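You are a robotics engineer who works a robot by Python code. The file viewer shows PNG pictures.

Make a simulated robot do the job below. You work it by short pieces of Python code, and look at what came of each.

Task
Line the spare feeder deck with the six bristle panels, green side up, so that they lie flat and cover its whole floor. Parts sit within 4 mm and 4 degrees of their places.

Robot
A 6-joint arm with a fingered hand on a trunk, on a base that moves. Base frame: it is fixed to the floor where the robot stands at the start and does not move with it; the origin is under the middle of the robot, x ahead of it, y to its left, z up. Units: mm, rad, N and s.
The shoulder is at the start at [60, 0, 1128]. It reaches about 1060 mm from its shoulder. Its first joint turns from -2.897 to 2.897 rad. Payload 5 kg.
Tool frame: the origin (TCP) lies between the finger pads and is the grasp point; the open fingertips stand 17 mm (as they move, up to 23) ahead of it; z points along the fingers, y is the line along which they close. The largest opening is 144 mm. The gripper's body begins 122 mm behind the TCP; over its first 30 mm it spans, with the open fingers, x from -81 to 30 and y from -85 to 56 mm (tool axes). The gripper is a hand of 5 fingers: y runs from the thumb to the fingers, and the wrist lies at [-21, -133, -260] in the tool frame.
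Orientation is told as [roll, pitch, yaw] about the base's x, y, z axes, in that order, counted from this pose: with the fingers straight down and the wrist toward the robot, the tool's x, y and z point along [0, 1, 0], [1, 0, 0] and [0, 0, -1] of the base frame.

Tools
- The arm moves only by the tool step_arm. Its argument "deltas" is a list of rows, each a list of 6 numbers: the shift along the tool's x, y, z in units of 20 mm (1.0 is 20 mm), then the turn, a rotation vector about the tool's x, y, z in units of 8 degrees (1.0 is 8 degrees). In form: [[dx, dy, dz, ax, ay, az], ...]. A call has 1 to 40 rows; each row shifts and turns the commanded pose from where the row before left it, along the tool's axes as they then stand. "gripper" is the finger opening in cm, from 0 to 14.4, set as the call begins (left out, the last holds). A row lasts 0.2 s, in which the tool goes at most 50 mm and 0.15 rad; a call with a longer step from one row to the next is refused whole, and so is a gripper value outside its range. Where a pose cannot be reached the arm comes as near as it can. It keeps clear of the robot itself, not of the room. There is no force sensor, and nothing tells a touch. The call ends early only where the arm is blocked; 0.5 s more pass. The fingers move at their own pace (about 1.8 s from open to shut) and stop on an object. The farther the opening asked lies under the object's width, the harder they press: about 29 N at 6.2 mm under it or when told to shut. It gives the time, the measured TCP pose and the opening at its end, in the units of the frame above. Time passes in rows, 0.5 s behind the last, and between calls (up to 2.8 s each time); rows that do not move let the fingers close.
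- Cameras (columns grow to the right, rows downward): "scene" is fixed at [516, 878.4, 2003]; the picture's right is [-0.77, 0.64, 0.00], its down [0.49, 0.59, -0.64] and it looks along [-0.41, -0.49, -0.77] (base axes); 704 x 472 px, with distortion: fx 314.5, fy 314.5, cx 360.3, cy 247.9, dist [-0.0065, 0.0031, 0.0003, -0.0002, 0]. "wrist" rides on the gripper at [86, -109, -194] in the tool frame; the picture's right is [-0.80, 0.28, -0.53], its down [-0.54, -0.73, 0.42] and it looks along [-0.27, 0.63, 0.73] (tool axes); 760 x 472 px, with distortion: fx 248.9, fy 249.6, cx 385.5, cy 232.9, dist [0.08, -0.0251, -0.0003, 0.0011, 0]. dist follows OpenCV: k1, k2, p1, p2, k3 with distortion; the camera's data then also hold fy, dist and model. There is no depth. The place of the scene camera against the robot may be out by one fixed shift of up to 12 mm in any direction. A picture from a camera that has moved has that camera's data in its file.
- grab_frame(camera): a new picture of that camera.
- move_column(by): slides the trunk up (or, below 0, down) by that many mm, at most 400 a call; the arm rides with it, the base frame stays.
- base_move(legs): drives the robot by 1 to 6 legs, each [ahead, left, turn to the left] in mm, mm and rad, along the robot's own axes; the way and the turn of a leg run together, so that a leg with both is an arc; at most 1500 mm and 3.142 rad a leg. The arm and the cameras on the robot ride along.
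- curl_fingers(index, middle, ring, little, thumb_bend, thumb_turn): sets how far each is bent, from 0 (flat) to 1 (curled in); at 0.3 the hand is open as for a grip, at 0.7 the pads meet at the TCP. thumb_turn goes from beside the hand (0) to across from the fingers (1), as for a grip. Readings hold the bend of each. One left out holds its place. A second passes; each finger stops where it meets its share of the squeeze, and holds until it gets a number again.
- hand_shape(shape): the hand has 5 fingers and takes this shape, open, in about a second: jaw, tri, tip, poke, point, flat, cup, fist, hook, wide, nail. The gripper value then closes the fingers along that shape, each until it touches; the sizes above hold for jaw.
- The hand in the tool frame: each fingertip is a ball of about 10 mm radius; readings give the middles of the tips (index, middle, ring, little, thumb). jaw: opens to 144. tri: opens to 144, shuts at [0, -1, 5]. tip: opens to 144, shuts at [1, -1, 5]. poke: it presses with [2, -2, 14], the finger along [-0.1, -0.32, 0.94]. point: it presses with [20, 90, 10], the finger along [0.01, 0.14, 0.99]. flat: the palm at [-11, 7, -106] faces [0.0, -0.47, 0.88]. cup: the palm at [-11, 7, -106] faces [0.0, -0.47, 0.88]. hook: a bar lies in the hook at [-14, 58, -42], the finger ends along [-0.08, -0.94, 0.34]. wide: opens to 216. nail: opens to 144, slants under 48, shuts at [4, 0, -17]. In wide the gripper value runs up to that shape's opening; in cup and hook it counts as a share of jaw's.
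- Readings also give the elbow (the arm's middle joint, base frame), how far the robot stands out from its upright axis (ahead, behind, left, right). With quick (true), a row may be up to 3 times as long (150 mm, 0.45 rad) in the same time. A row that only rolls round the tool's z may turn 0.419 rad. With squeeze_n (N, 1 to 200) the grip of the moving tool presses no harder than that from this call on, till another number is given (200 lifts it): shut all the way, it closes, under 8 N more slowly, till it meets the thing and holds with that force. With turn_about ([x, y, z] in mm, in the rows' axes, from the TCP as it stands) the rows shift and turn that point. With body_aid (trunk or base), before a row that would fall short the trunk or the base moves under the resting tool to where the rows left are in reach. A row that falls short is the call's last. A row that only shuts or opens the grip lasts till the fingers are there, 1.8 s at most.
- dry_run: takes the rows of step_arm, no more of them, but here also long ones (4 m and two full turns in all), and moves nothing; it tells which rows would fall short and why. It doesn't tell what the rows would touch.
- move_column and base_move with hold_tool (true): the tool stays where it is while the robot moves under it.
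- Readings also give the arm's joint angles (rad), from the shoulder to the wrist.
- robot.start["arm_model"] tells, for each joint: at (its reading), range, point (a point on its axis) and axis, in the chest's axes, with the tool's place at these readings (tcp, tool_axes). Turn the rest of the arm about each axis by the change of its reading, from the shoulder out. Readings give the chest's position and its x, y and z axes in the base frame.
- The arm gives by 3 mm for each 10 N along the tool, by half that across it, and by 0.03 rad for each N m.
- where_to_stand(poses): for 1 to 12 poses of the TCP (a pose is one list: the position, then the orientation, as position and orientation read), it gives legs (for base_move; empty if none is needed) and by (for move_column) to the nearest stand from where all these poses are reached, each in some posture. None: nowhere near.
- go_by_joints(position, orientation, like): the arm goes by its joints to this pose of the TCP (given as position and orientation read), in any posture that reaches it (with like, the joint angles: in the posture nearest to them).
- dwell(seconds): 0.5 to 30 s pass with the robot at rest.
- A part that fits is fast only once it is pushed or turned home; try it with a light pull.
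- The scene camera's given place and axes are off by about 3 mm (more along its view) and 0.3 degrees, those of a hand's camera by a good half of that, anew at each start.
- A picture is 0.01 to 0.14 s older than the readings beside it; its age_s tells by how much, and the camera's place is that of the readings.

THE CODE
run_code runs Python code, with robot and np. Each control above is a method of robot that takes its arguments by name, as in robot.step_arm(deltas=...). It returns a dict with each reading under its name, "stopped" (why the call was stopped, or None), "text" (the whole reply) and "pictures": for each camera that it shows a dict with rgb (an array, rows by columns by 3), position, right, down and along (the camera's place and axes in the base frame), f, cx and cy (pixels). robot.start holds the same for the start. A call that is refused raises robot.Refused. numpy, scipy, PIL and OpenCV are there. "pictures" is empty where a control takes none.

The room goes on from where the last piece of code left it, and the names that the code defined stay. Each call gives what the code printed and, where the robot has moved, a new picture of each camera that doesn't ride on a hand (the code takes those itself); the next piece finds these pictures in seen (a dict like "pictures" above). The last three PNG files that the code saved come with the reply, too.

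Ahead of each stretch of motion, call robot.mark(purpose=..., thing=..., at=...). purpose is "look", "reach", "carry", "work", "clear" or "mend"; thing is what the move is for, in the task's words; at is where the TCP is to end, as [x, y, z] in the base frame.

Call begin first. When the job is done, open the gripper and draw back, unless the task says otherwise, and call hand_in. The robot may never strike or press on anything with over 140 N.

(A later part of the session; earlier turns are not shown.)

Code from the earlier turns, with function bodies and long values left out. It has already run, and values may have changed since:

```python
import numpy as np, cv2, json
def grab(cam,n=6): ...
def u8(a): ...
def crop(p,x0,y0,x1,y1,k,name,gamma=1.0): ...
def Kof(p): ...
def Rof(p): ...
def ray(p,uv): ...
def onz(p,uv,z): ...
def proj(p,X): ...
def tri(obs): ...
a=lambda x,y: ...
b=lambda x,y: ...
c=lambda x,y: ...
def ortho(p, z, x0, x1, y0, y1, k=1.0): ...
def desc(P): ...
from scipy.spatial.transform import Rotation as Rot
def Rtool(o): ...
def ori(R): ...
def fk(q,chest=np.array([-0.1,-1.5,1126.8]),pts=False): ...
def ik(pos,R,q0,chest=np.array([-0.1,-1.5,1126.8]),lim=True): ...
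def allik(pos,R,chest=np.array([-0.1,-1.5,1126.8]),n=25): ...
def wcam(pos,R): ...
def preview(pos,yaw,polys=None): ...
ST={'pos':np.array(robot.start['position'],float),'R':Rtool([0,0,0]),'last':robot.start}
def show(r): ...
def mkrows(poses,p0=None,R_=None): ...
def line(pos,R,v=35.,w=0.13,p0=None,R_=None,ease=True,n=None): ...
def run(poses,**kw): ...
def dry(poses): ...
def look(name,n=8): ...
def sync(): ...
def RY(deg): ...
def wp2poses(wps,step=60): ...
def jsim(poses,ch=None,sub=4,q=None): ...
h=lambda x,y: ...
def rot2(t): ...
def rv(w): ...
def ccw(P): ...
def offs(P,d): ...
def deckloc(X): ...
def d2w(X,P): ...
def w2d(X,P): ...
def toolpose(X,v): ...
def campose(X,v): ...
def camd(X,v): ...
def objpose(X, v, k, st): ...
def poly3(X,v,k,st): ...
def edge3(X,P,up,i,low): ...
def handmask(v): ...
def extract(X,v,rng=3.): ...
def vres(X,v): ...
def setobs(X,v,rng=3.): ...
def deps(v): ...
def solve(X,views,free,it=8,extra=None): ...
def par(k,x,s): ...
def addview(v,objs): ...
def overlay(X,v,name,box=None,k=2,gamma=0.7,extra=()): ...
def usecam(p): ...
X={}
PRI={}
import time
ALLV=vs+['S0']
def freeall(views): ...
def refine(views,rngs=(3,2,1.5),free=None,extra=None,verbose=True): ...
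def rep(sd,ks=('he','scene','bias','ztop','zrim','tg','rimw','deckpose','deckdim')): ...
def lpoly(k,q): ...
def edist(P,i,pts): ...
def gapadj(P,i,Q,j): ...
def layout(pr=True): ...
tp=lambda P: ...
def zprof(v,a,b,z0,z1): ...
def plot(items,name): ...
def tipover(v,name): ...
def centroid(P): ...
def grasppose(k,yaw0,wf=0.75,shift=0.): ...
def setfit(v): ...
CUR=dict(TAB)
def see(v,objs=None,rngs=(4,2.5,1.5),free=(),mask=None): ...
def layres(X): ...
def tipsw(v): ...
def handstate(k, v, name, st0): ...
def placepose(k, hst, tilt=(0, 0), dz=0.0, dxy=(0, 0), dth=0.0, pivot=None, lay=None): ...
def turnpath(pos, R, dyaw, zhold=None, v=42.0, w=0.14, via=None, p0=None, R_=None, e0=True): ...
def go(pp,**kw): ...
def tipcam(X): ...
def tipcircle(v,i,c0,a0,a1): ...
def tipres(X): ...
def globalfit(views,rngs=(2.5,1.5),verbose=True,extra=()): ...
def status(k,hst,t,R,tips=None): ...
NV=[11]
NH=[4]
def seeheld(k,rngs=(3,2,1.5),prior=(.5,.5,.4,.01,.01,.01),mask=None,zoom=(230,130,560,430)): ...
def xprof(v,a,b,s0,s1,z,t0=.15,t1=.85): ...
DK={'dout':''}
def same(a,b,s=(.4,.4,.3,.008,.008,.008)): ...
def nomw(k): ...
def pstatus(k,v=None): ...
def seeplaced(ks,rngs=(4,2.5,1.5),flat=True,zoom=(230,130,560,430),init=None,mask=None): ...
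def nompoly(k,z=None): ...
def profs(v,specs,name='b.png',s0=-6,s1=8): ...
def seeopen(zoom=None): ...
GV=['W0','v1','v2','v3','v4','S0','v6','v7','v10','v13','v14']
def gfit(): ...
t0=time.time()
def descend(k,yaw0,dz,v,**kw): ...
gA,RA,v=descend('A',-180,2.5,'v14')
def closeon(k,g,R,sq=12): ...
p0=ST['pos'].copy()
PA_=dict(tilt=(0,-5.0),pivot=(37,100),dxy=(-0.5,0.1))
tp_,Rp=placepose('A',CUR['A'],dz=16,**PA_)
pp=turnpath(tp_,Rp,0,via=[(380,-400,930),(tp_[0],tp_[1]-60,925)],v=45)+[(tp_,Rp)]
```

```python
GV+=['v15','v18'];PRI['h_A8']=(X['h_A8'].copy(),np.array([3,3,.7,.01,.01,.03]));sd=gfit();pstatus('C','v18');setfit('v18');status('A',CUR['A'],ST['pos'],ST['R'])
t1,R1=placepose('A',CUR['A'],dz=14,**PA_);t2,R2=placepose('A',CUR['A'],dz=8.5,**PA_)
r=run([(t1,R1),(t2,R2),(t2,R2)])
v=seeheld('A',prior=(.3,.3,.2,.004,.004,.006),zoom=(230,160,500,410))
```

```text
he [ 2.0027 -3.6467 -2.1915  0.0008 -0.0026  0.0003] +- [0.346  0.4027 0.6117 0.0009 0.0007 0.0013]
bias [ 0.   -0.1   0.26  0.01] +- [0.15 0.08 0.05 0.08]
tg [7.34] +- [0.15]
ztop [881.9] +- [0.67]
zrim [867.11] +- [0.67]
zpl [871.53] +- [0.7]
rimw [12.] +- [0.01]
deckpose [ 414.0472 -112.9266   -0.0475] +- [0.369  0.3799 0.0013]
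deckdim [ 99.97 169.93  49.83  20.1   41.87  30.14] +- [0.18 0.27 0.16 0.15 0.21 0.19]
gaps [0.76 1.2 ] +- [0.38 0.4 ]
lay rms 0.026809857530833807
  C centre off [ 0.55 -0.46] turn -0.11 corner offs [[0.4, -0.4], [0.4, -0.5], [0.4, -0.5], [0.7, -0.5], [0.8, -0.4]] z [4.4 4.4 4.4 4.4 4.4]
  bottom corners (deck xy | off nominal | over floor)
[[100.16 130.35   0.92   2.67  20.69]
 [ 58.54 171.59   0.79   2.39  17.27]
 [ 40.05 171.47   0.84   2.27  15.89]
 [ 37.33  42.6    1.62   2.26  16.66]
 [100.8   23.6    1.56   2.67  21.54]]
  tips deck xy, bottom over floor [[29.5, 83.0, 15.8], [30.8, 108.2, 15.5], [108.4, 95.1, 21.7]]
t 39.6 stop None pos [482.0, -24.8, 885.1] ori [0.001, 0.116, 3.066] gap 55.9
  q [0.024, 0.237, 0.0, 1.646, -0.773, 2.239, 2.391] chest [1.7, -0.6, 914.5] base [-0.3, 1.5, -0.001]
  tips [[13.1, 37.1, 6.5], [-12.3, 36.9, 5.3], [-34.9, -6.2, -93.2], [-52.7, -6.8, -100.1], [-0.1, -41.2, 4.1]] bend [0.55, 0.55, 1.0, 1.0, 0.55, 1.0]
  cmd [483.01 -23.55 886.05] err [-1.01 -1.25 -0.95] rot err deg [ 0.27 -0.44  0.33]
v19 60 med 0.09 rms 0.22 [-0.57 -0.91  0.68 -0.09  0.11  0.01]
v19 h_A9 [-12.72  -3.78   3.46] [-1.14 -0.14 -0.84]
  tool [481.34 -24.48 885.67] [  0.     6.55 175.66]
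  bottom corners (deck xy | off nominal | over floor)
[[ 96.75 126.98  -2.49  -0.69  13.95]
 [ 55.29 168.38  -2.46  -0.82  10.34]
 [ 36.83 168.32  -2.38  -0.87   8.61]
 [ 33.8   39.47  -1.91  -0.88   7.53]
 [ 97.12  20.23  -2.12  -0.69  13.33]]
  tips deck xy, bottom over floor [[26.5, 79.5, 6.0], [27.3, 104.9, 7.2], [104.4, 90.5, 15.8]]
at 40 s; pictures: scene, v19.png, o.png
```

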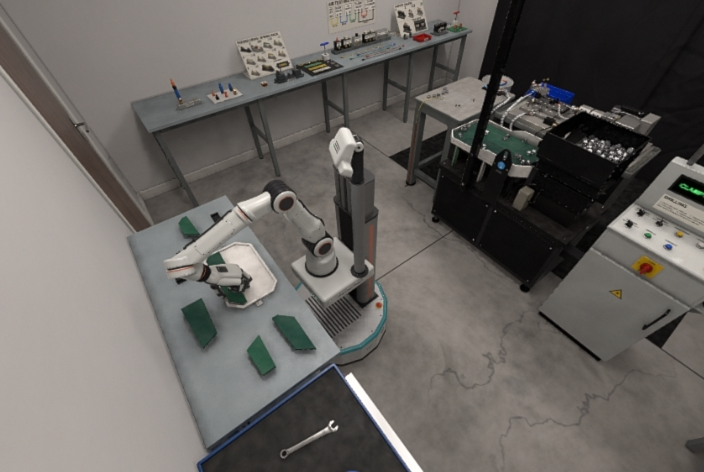

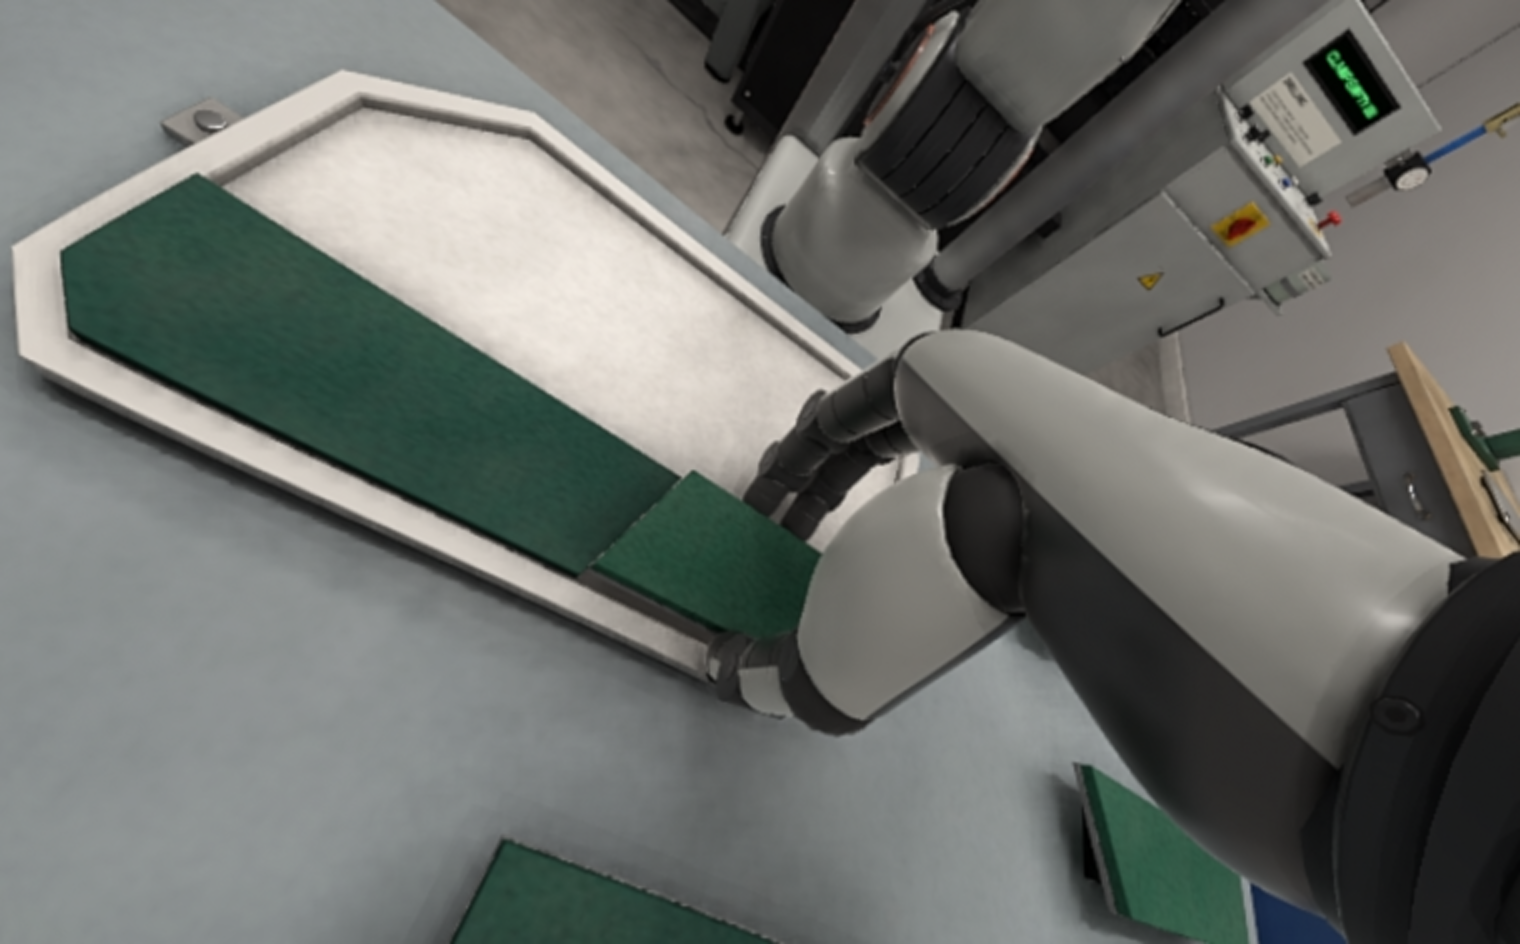

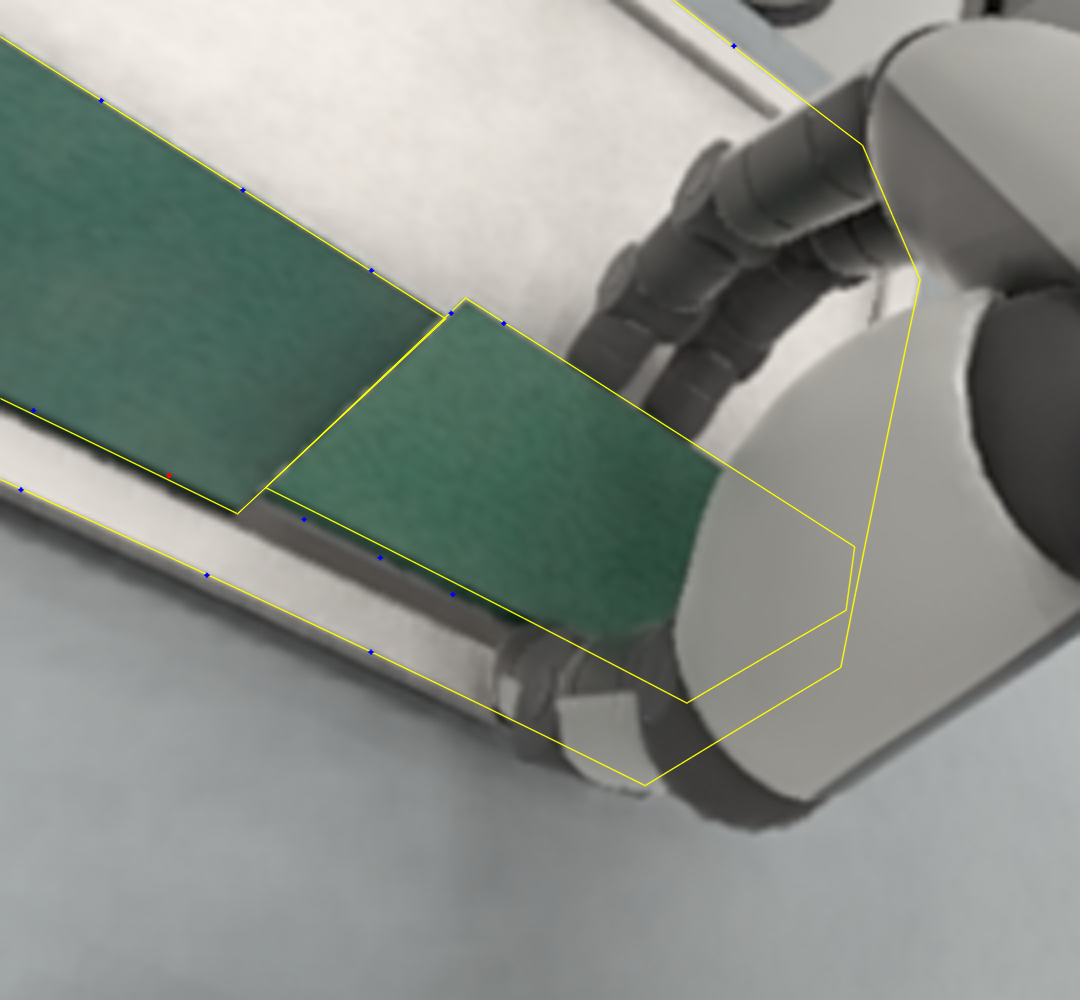

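```python
def blend(tp_,Rp,gain=0.75,grot=0.6):
    p=ST['pos']+(tp_-ST['pos'])*[gain,gain,1];w=Rot.from_matrix(Rp@ST['R'].T).as_rotvec()
    return p,rv(w*grot)@ST['R']
PA_=dict(tilt=(0,-4.8),pivot=(37,100),dxy=(-0.5,0.0))
tp_,Rp=placepose('A',CUR['A'],dz=2.3,**PA_);status('A',CUR['A'],tp_,Rp)
t1,R1=blend(tp_,Rp);print(t1-ST['pos'])
r=run([(t1+[0,0,3],R1),(t1,R1),(t1,R1)])
v=seeheld('A',prior=(.15,.15,.15,.003,.003,.004),zoom=(230,160,500,410))
```

```text
bottom corners (deck xy | off nominal | over floor)
[[ 98.53 127.68  -0.72   0.     7.51]
 [ 57.18 169.19  -0.57   0.     4.04]
 [ 38.7  169.19  -0.51   0.     2.48]
 [ 35.21  40.35  -0.5   -0.     2.19]
 [ 98.53  20.92  -0.72  -0.     7.51]]
  tips deck xy, bottom over floor [[28.2, 80.4, 0.4], [29.1, 105.8, 1.5], [106.2, 91.2, 9.5]]
[ 1.35  0.6  -5.92]
t 40.3 stop None pos [482.6, -26.1, 880.8] ori [0.009, 0.107, 3.067] gap 55.8
  q [0.021, 0.251, 0.0, 1.644, -0.777, 2.234, 2.4] chest [1.6, -0.4, 914.6] base [-0.3, 1.5, -0.001]
  tips [[13.0, 35.8, 4.8], [-12.3, 36.9, 5.3], [-34.9, -6.2, -93.2], [-52.7, -6.8, -100.1], [-0.8, -42.0, 3.8]] bend [0.55, 0.55, 1.0, 1.0, 0.55, 1.0]
  cmd [482.7  -23.88 879.75] err [-0.1  -2.22  1.05] rot err deg [-0.29  0.13  0.12]
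v20 59 med 0.11 rms 0.30 [-0.81  0.32  0.25  0.07  0.11  0.04]
v20 h_A10 [-12.72  -3.87   3.48] [-1.15 -0.16 -0.98]
  tool [482.41 -25.3  880.94] [  0.46   6.13 175.71]
  bottom corners (deck xy | off nominal | over floor)
[[ 97.8  126.2   -1.45  -1.48   8.67]
 [ 56.21 167.46  -1.54  -1.73   5.07]
 [ 37.73 167.35  -1.48  -1.85   3.49]
 [ 35.01  38.48  -0.7   -1.86   3.42]
 [ 98.43  19.44  -0.82  -1.48   8.86]]
  tips deck xy, bottom over floor [[28.7, 78.7, 3.4], [28.4, 104.0, 2.6], [106.3, 90.4, 11.1]]
at 40 s; pictures: scene, v20.png, o.png
```

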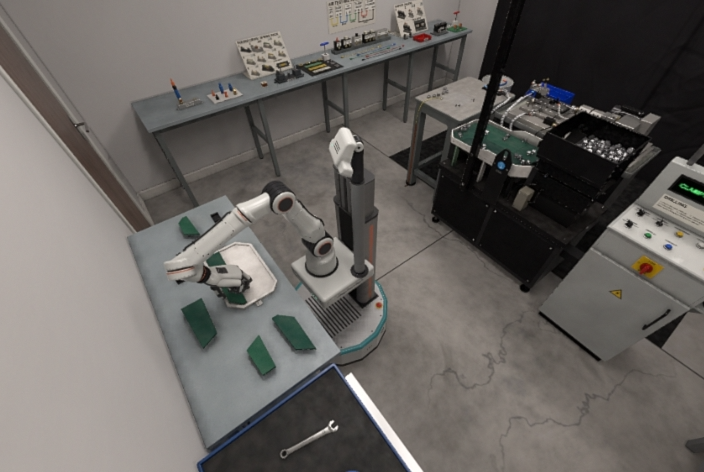

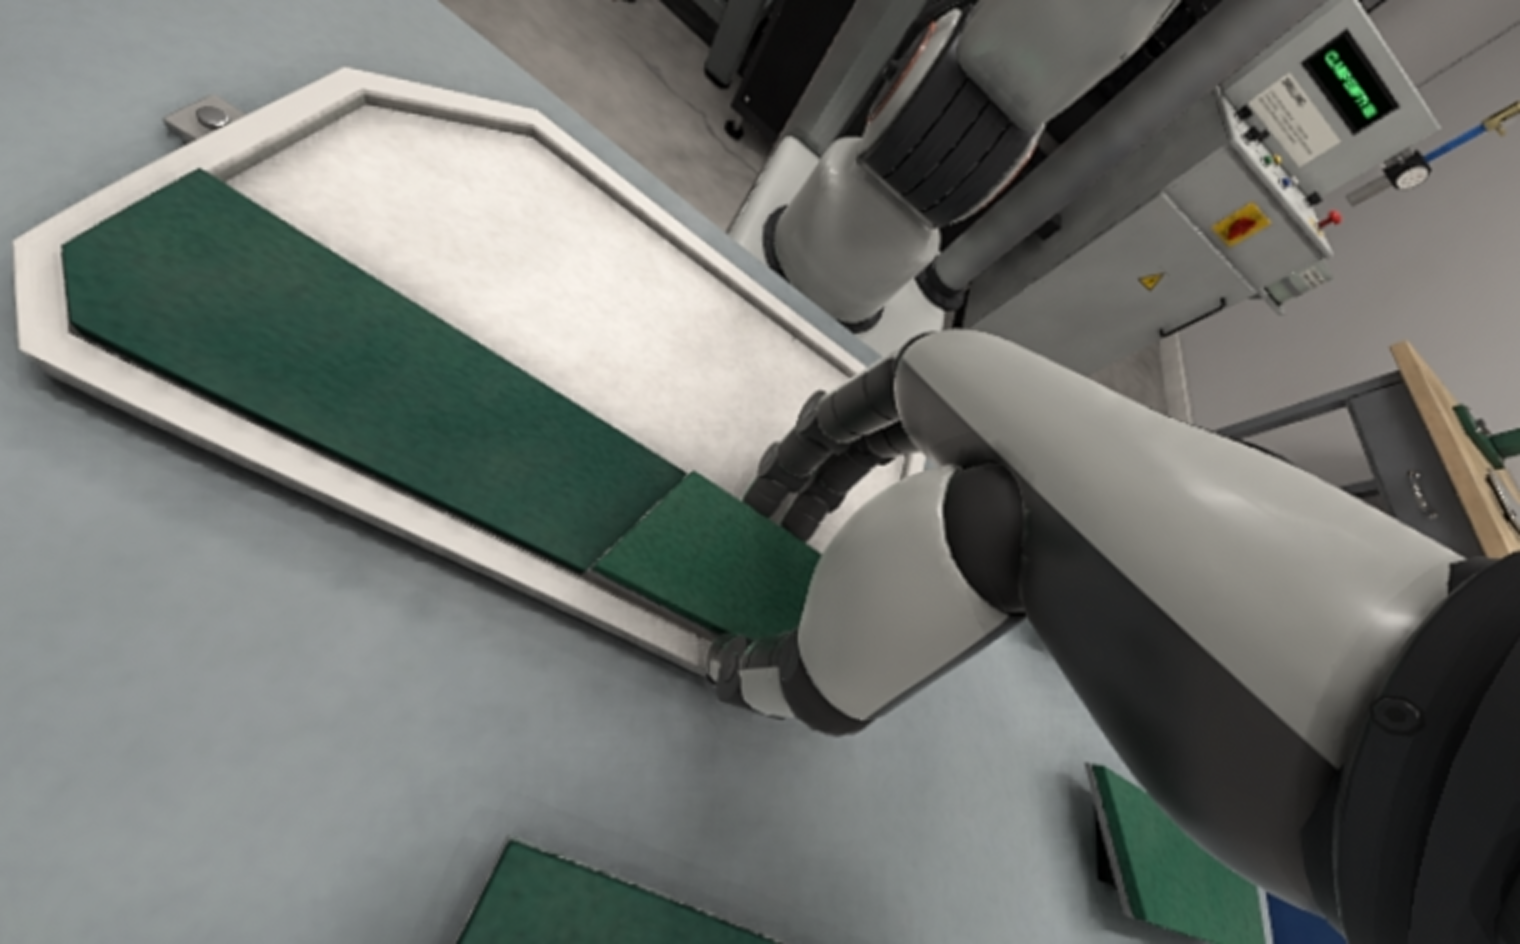

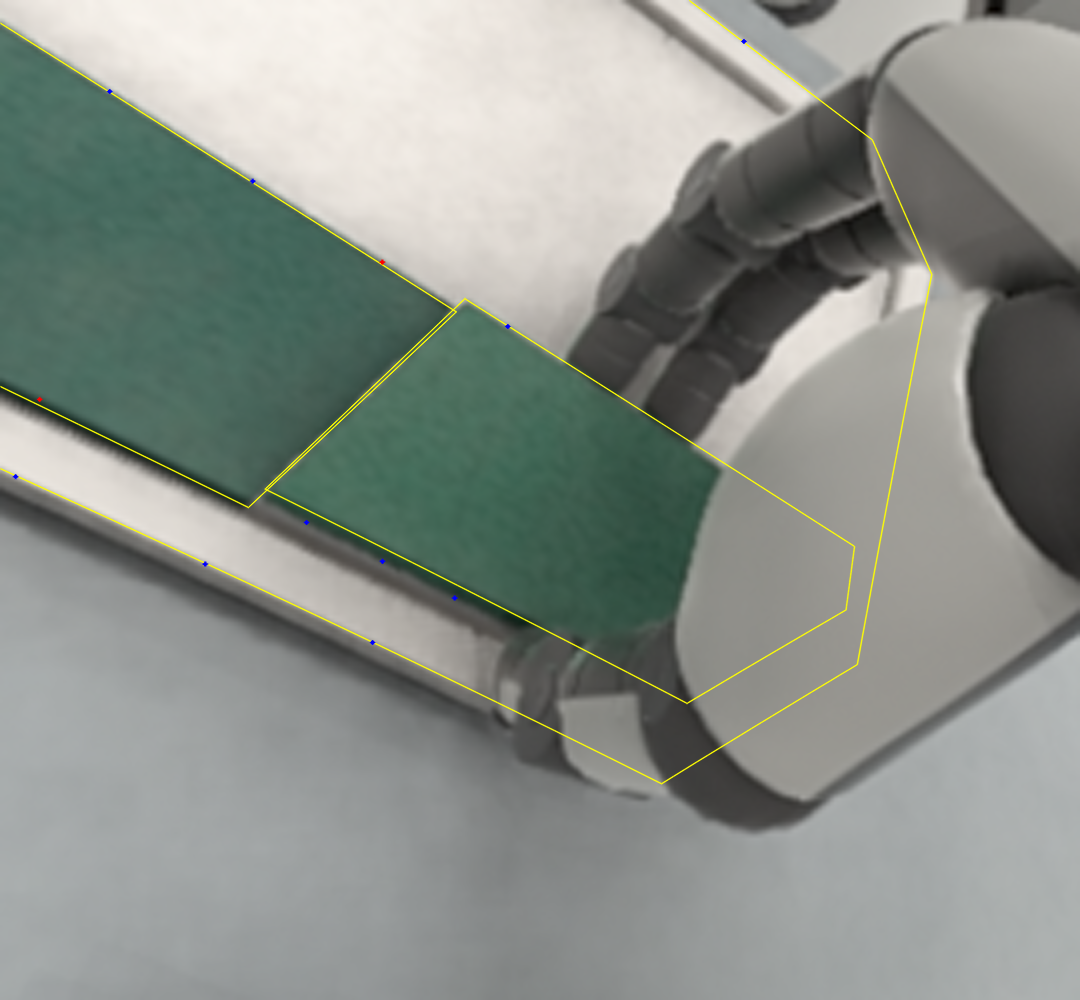

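```python
t1=ST['pos']+[0.3,1.2,-1.2]
r=run([(t1,ST['R'])])
robot.mark(purpose='clear',thing='bristle panel A',at=[float(x) for x in t1])
r=run([(t1,ST['R'])],gripper=7.0)
v=seeplaced('AC',zoom=(130,100,500,410))
```

```text
t 40.7 stop None pos [482.9, -25.9, 880.7] ori [0.011, 0.107, 3.068] gap 55.8
  q [0.019, 0.255, 0.0, 1.641, -0.778, 2.238, 2.4] chest [1.4, -0.6, 914.5] base [-0.3, 1.5, -0.001]
  tips [[12.9, 38.0, 5.8], [-12.3, 36.9, 5.3], [-34.9, -6.2, -93.2], [-52.7, -6.8, -100.1], [-0.8, -42.0, 3.8]] bend [0.55, 0.55, 1.0, 1.0, 0.55, 1.0]
  cmd [482.71 -24.1  879.74] err [ 0.19 -1.8   0.96] rot err deg [-0.17  0.01  0.06]
t 42.2 stop None pos [482.5, -26.6, 882.7] ori [0.013, 0.105, 3.066] gap 73.1
  q [0.019, 0.255, 0.0, 1.637, -0.784, 2.244, 2.395] chest [1.6, -0.7, 914.5] base [-0.3, 1.5, -0.001]
  tips [[12.7, 46.1, 4.4], [-13.2, 48.2, 5.3], [-34.5, -9.7, -81.7], [-52.1, -10.6, -90.9], [0.0, -47.4, 4.8]] bend [0.5, 0.49, 0.97, 0.98, 0.51, 1.0]
  cmd [482.71 -24.1  879.74] err [-0.21 -2.5   2.96] rot err deg [-0.27  0.13 -0.07]
v21 67 med 0.06 rms 0.30 [ 0.23 -0.28  0.04 -0.05  0.06  0.01]
v21 tool [482.95 -25.25 881.83] [  0.6    5.97 175.7 ]
  A centre off [ 0.65 -2.56] turn 0.18 corner offs [[0.5, -2.5], [0.4, -2.6], [0.4, -2.6], [0.8, -2.7], [0.9, -2.5]] z [4.4 4.4 4.4 4.4 4.4]
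  C centre off [-0.04 -0.67] turn 0.15 corner offs [[0.2, -0.8], [0.2, -0.6], [0.2, -0.6], [-0.3, -0.6], [-0.3, -0.7]] z [4.4 4.4 4.4 4.4 4.4]
  tips deck xy, bottom over floor [[18.9, 79.4, 3.8], [17.7, 105.3, 2.4], [112.3, 89.5, 11.5]]
at 42 s; pictures: scene, v21.png, o.png
```

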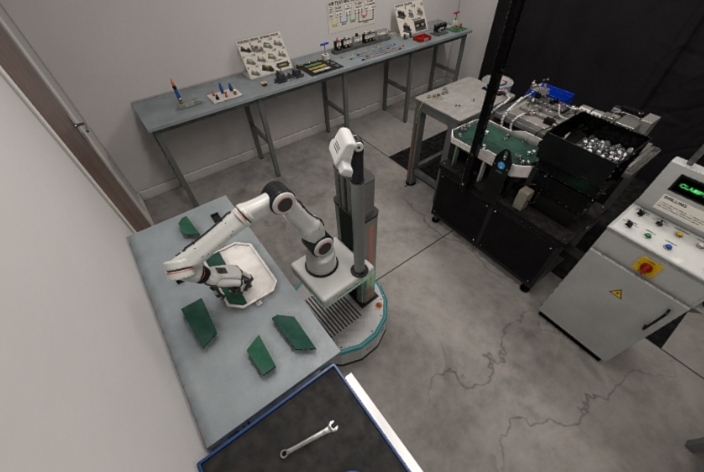

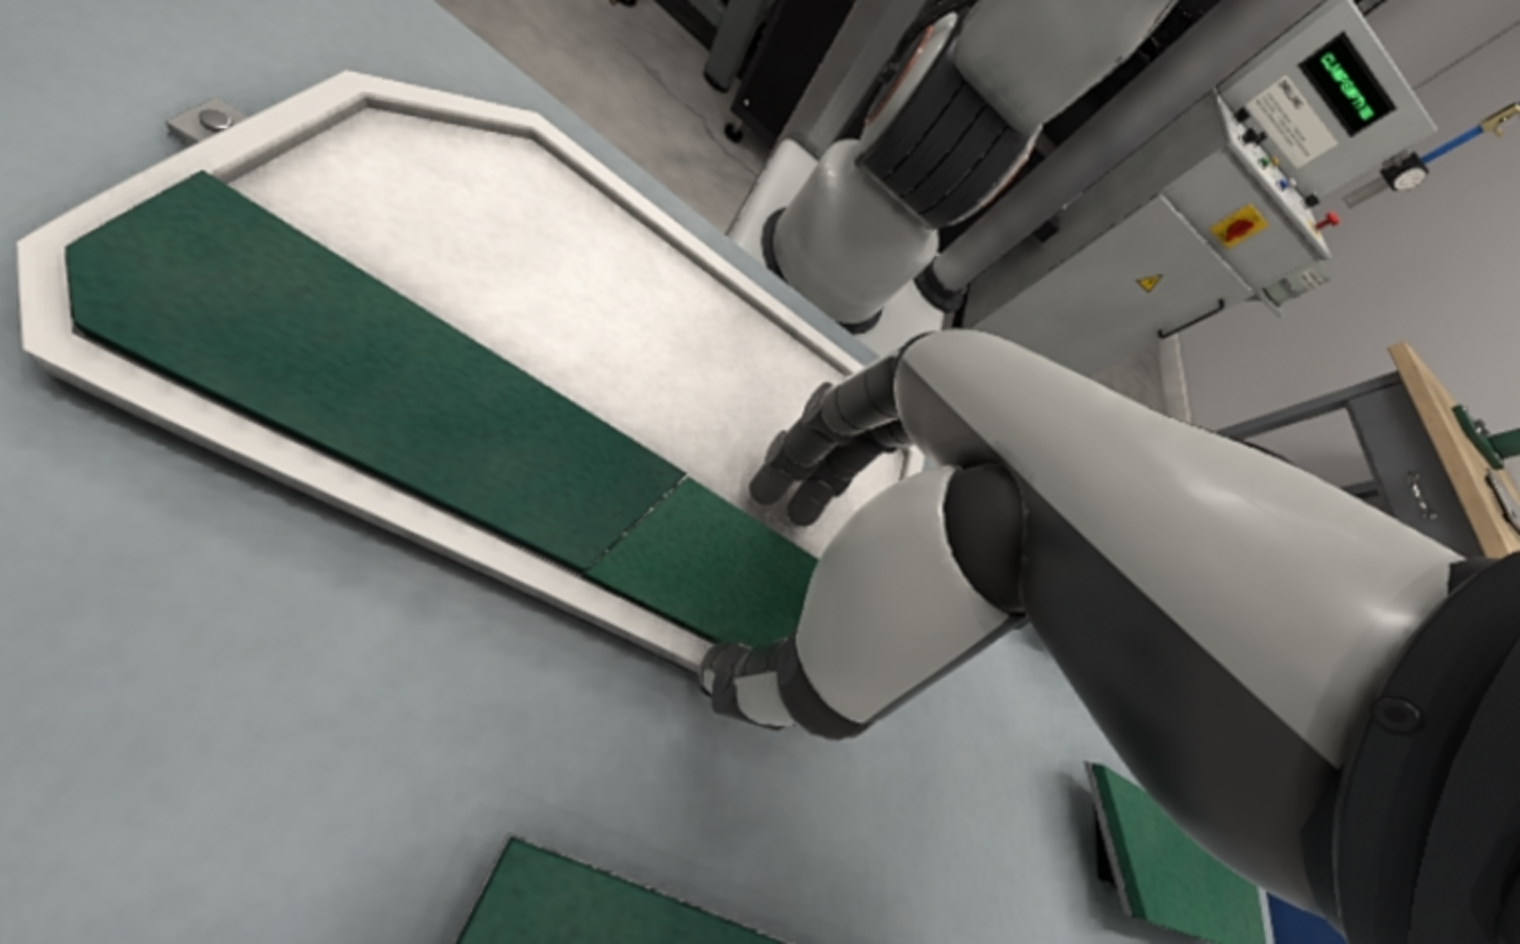

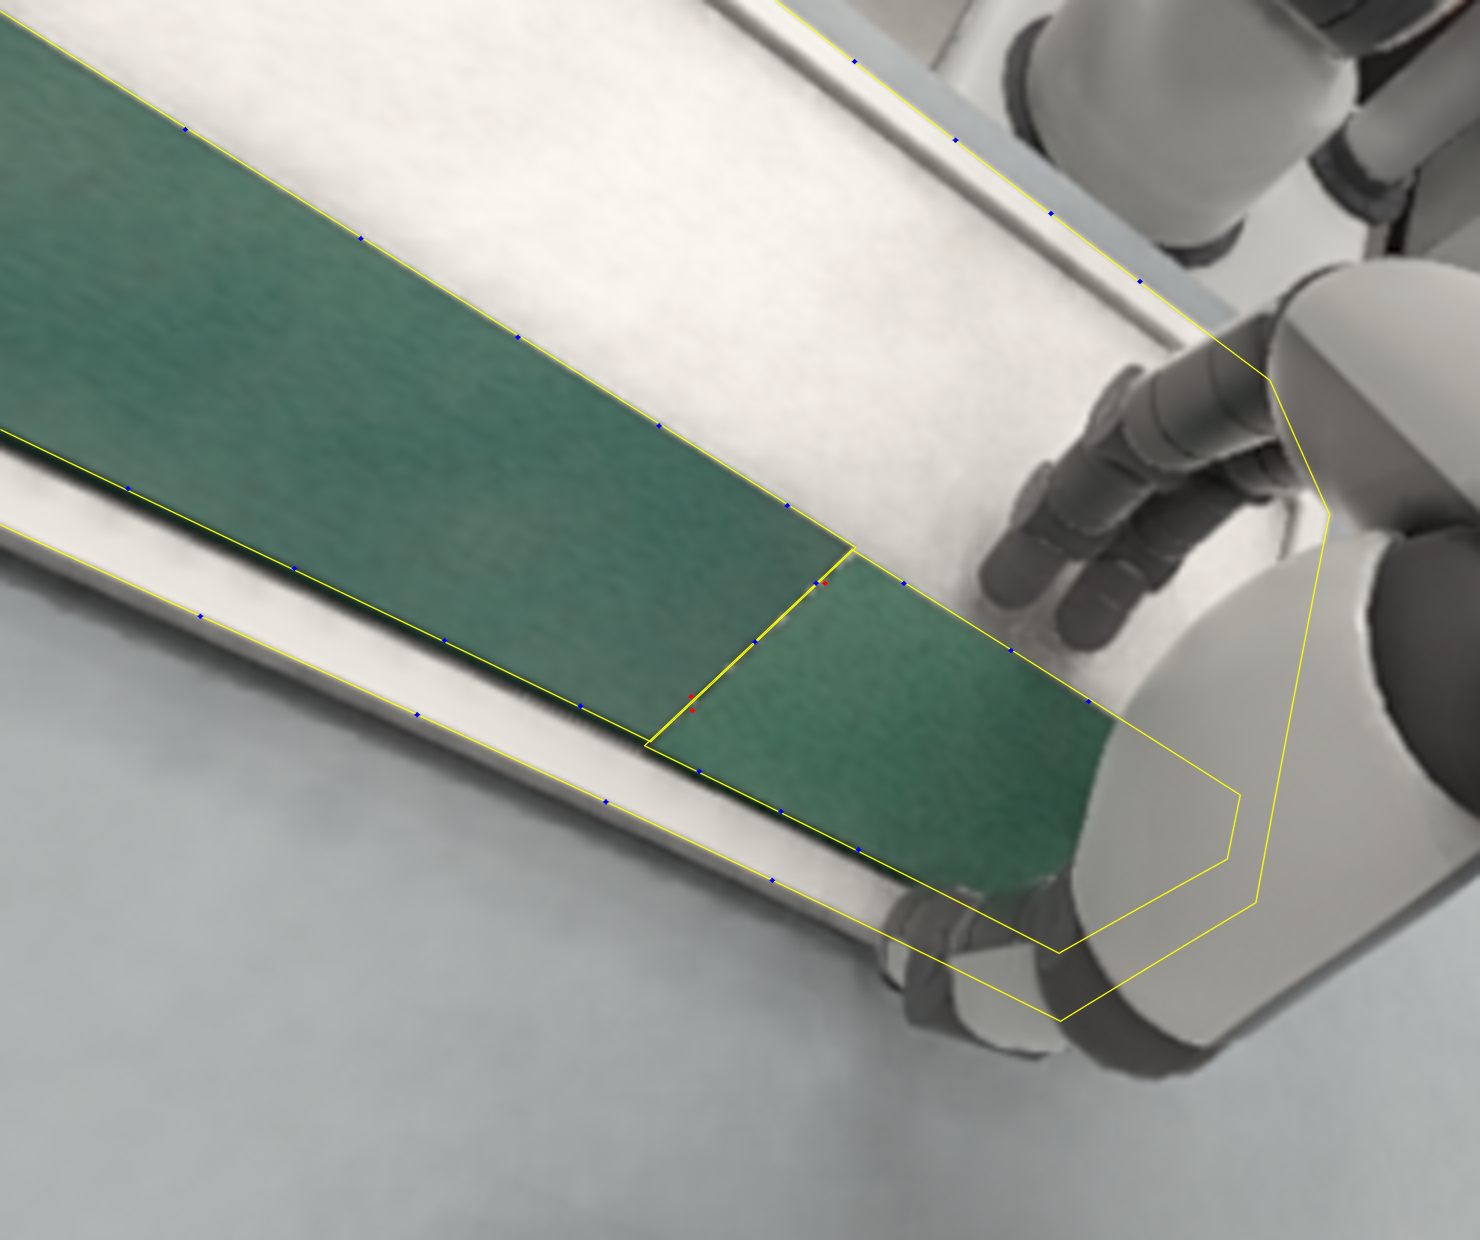

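```python
g,yw,wd=grasppose('F',-180);print(g,yw,wd)
p0=ST['pos'].copy()
for yy in(yw,-181,-180):
    jsim([(np.array([g[0],g[1],920.]),RY(yy)),(np.array([g[0],g[1],885.]),RY(yy))])
print(robot.dry_run(deltas=mkrows([(p0+[0,0,30],ST['R']),(np.array([g[0],g[1],920.]),RY(yw)),(np.array([g[0],g[1],884.]),RY(yw))]))['text'])
```

```text
[386.   291.31] -181.78213516222382 67.76665931244531
[386.   291.31 920.  ] 178 [-0.59  0.3   1.51 -0.51  2.36  2.89] e 0.000
[386.   291.31 885.  ] 178 [-0.59  0.32  1.57 -0.43  2.23  2.95] e 0.000
[386.   291.31 920.  ] 179 [-0.6   0.31  1.5  -0.52  2.37  2.88] e 0.000
[386.   291.31 885.  ] 179 [-0.6   0.33  1.56 -0.44  2.24  2.93] e 0.000
[386.   291.31 920.  ] -180 [-0.6   0.31  1.5  -0.53  2.38  2.86] e 0.000
[386.   291.31 885.  ] -180 [-0.6   0.33  1.56 -0.45  2.25  2.92] e 0.000
every row is in reach
fingertips at the last pose, as now bent (base frame): [[339.0, 282.0, 877.0], [339.0, 307.0, 877.0], [396.0, 327.0, 964.0], [398.0, 343.0, 974.0], [433.0, 291.0, 878.0]]
at 42 s; pictures: scene
```

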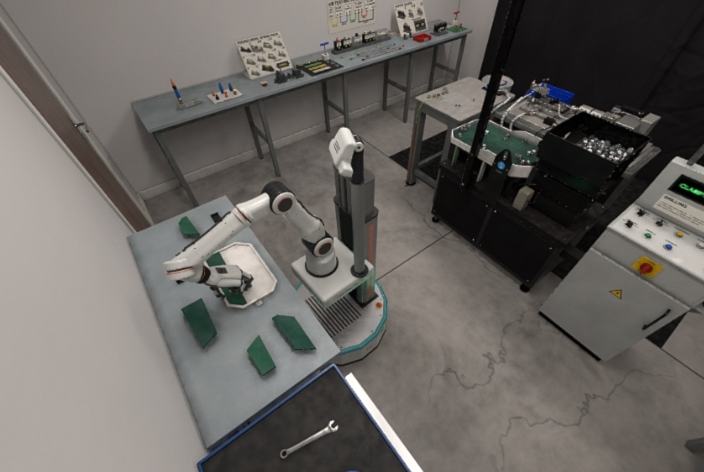

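```python
robot.mark(purpose='reach',thing='bristle panel F',at=[g[0],g[1],X['ztop'][0]+2.5])
hv=np.array([g[0]+3,g[1]-8,920])
pp=[(p0+[0,0,8],ST['R']),(p0+[0,0,24],ST['R'])]
pp+=turnpath(hv,RY(yw),0,via=[p0+[-10,25,60],(g[0]+15,g[1]-70,930)],p0=pp[-1][0],R_=pp[-1][1],e0=False)+[(hv,RY(yw))]
r=go(pp,gripper=8.6)
v=seeopen()
```

```text
t 44.9 stop None pos [388.6, 284.3, 918.4] ori [0.002, 0.004, 3.103] gap 86.9
  q [-0.578, 0.298, 0.0, 1.517, -0.511, 2.356, 2.889] chest [-0.2, 0.9, 914.3] base [-0.3, 1.5, -0.001]
  tips [[11.9, 52.7, 4.7], [-11.7, 54.3, 5.7], [-34.9, -9.9, -78.6], [-51.3, -11.7, -88.5], [0.2, -54.4, 4.2]] bend [0.46, 0.46, 0.95, 0.96, 0.46, 0.99]
  cmd [389.   283.31 920.  ] err [-0.4   0.99 -1.6 ] rot err deg [-0.12 -0.23 -0.43]
v22 35 med 0.15 rms 0.43 [ 1.42  0.16  0.67 -0.15 -0.05 -0.1 ]
v22 tool [389.18 285.68 918.17] [  0.33   0.26 177.71]
at 45 s; pictures: scene, v22.png, o.png
```

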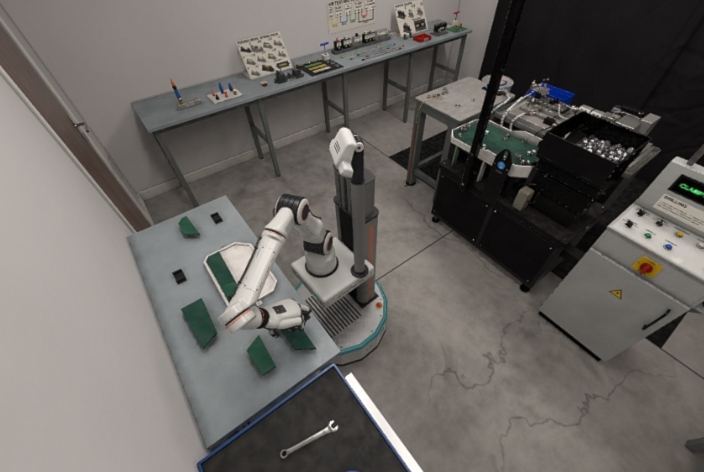

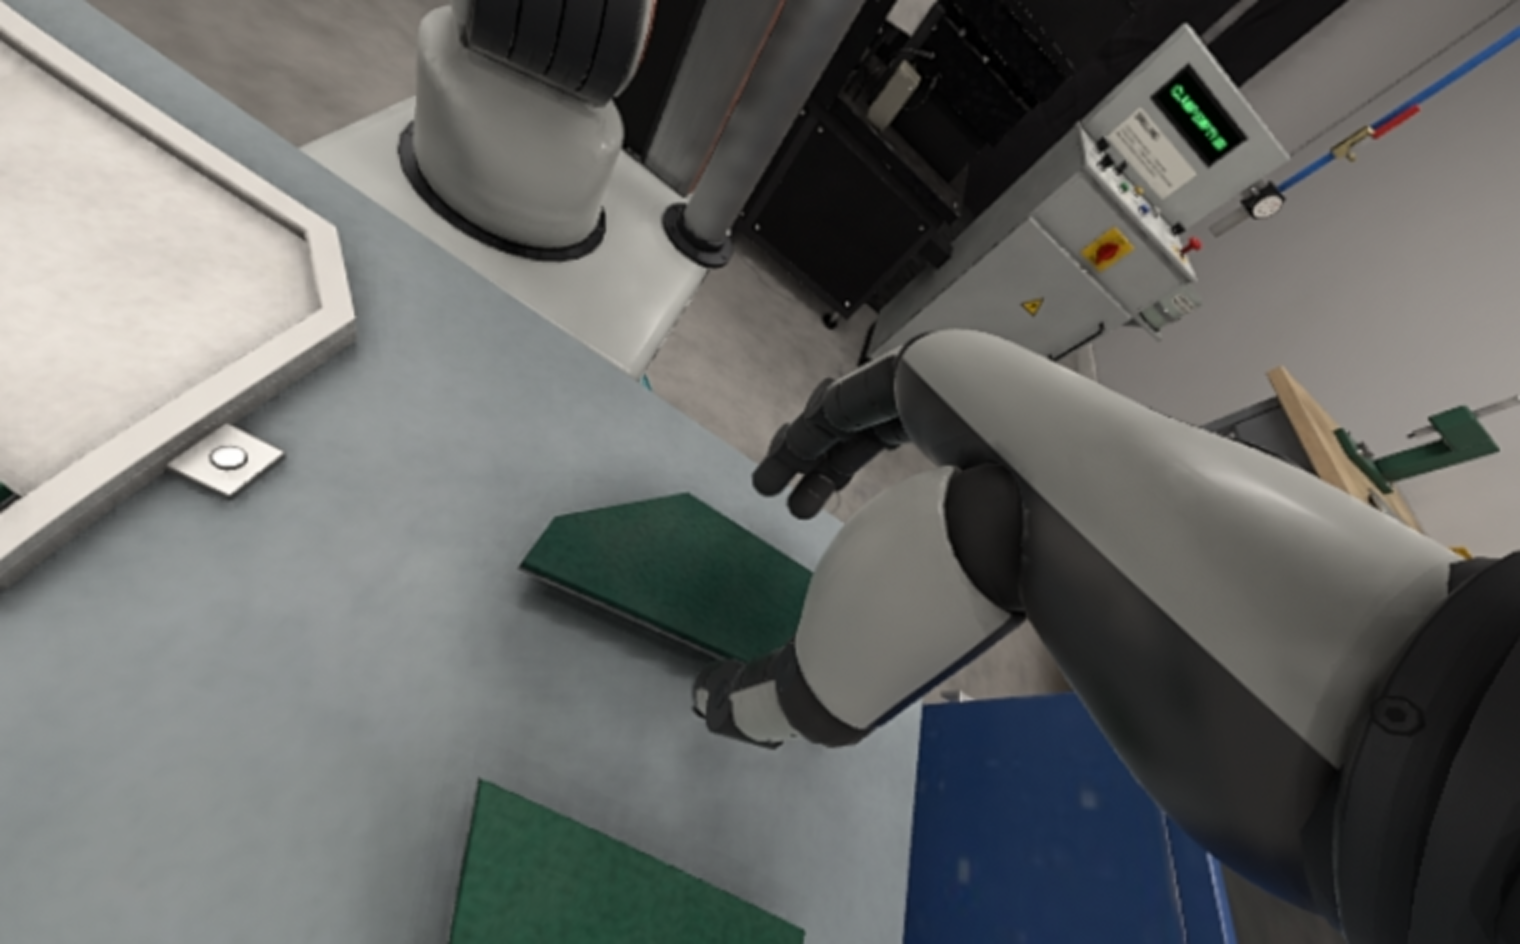

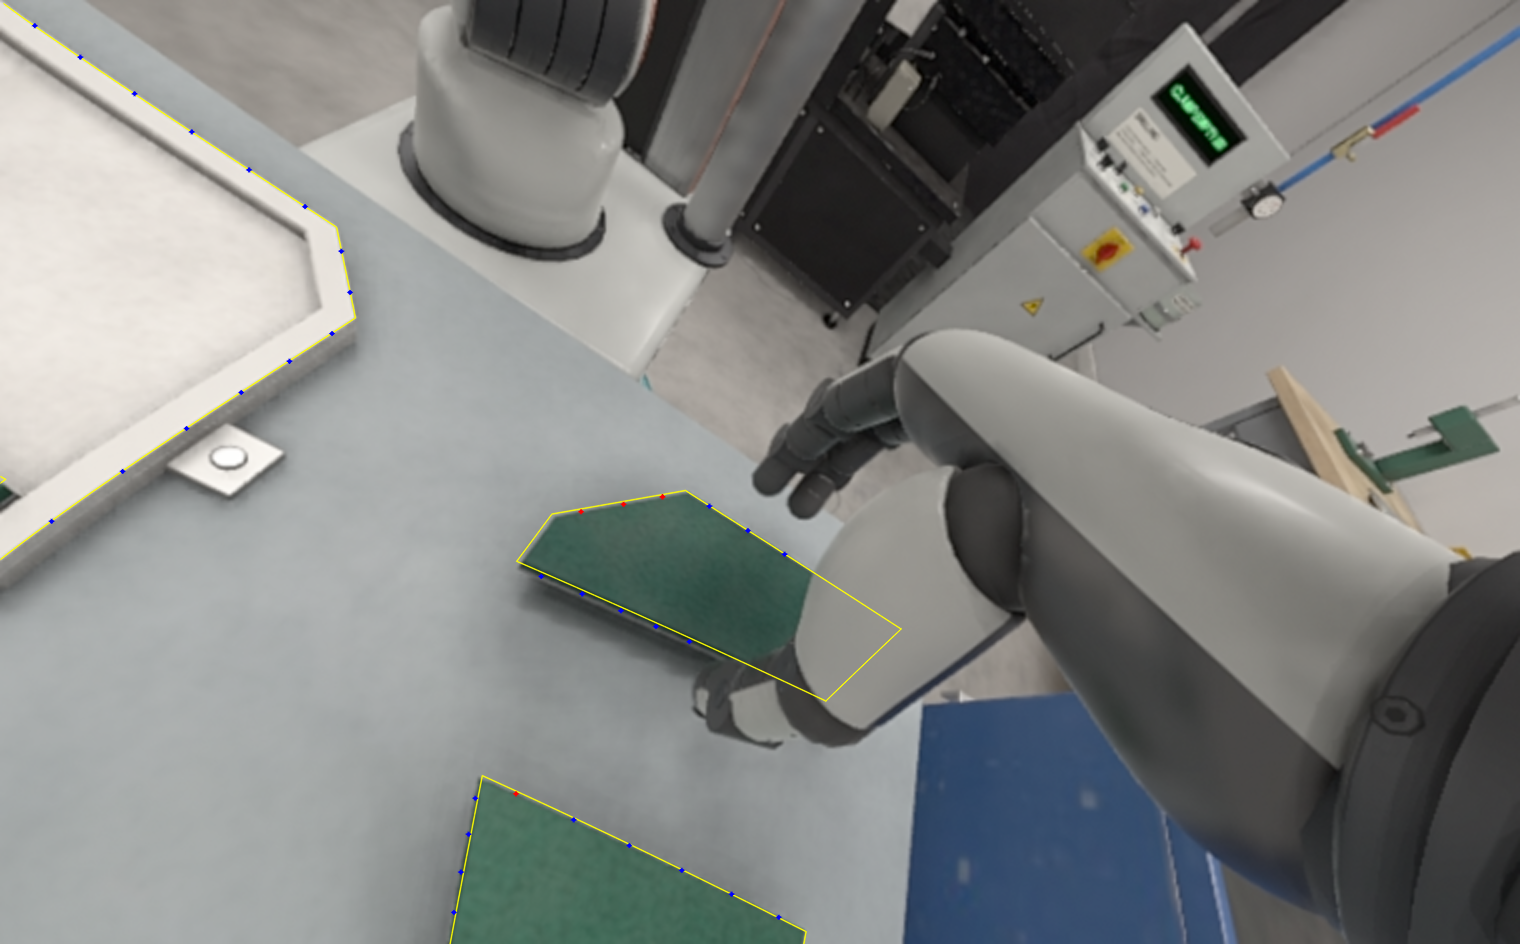

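```python
GV+=['v22'];sd=globalfit(GV,(3,1.5),verbose=False,extra=[(lambda X:(X['zpl']-X['zrim']-5)/0.5,{'zpl','zrim'},False)])
gF,RF,v=descend('F',-180,2.5,'v22')
```

```text
he [ 1.9996 -3.714  -2.2856  0.0009 -0.0026  0.0001] +- [0.3269 0.3644 0.5892 0.0009 0.0007 0.0011]
bias [ 0.   -0.09  0.26 -0.  ] +- [0.15 0.08 0.05 0.08]
tg [7.32] +- [0.15]
ztop [881.9] +- [0.66]
zrim [867.1] +- [0.66]
zpl [871.51] +- [0.68]
rimw [12.] +- [0.01]
deckpose [ 413.9476 -112.8951   -0.0472] +- [0.3162 0.3226 0.0011]
deckdim [ 99.98 169.96  49.84  20.1   41.88  30.18] +- [0.16 0.23 0.15 0.14 0.2  0.17]
gaps [0.76 1.2 ] +- [0.36 0.36]
lay rms 0.031756280614062236
grasp [384.8  292.72] 884.4040176453369 -181.5607875349463 67.4116971528427
t 45.8 stop None pos [385.0, 292.2, 885.8] ori [-0.004, 0.001, 3.115] gap 86.9
  q [-0.592, 0.321, 0.0, 1.569, -0.431, 2.234, 2.939] chest [-0.2, 0.9, 914.3] base [-0.3, 1.5, -0.001]
  tips [[11.9, 52.7, 4.7], [-11.7, 54.3, 5.7], [-34.9, -9.9, -78.6], [-51.3, -11.7, -88.5], [0.2, -54.4, 4.2]] bend [0.46, 0.46, 0.95, 0.96, 0.46, 0.99]
  cmd [384.8  292.72 884.4 ] err [ 0.2  -0.52  1.4 ] rot err deg [ 0.23 -0.06  0.04]
v23 36 med 0.03 rms 0.06 [-0.   -0.07 -0.32 -0.01  0.03  0.02]
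v23 tool [385.38 292.39 884.88] [ -0.27   0.12 178.49]
  off target [ 0.57 -0.33  0.48] tips z under top [1.89 2.79 1.11]
at 46 s; pictures: scene, v23.png, o.png
```

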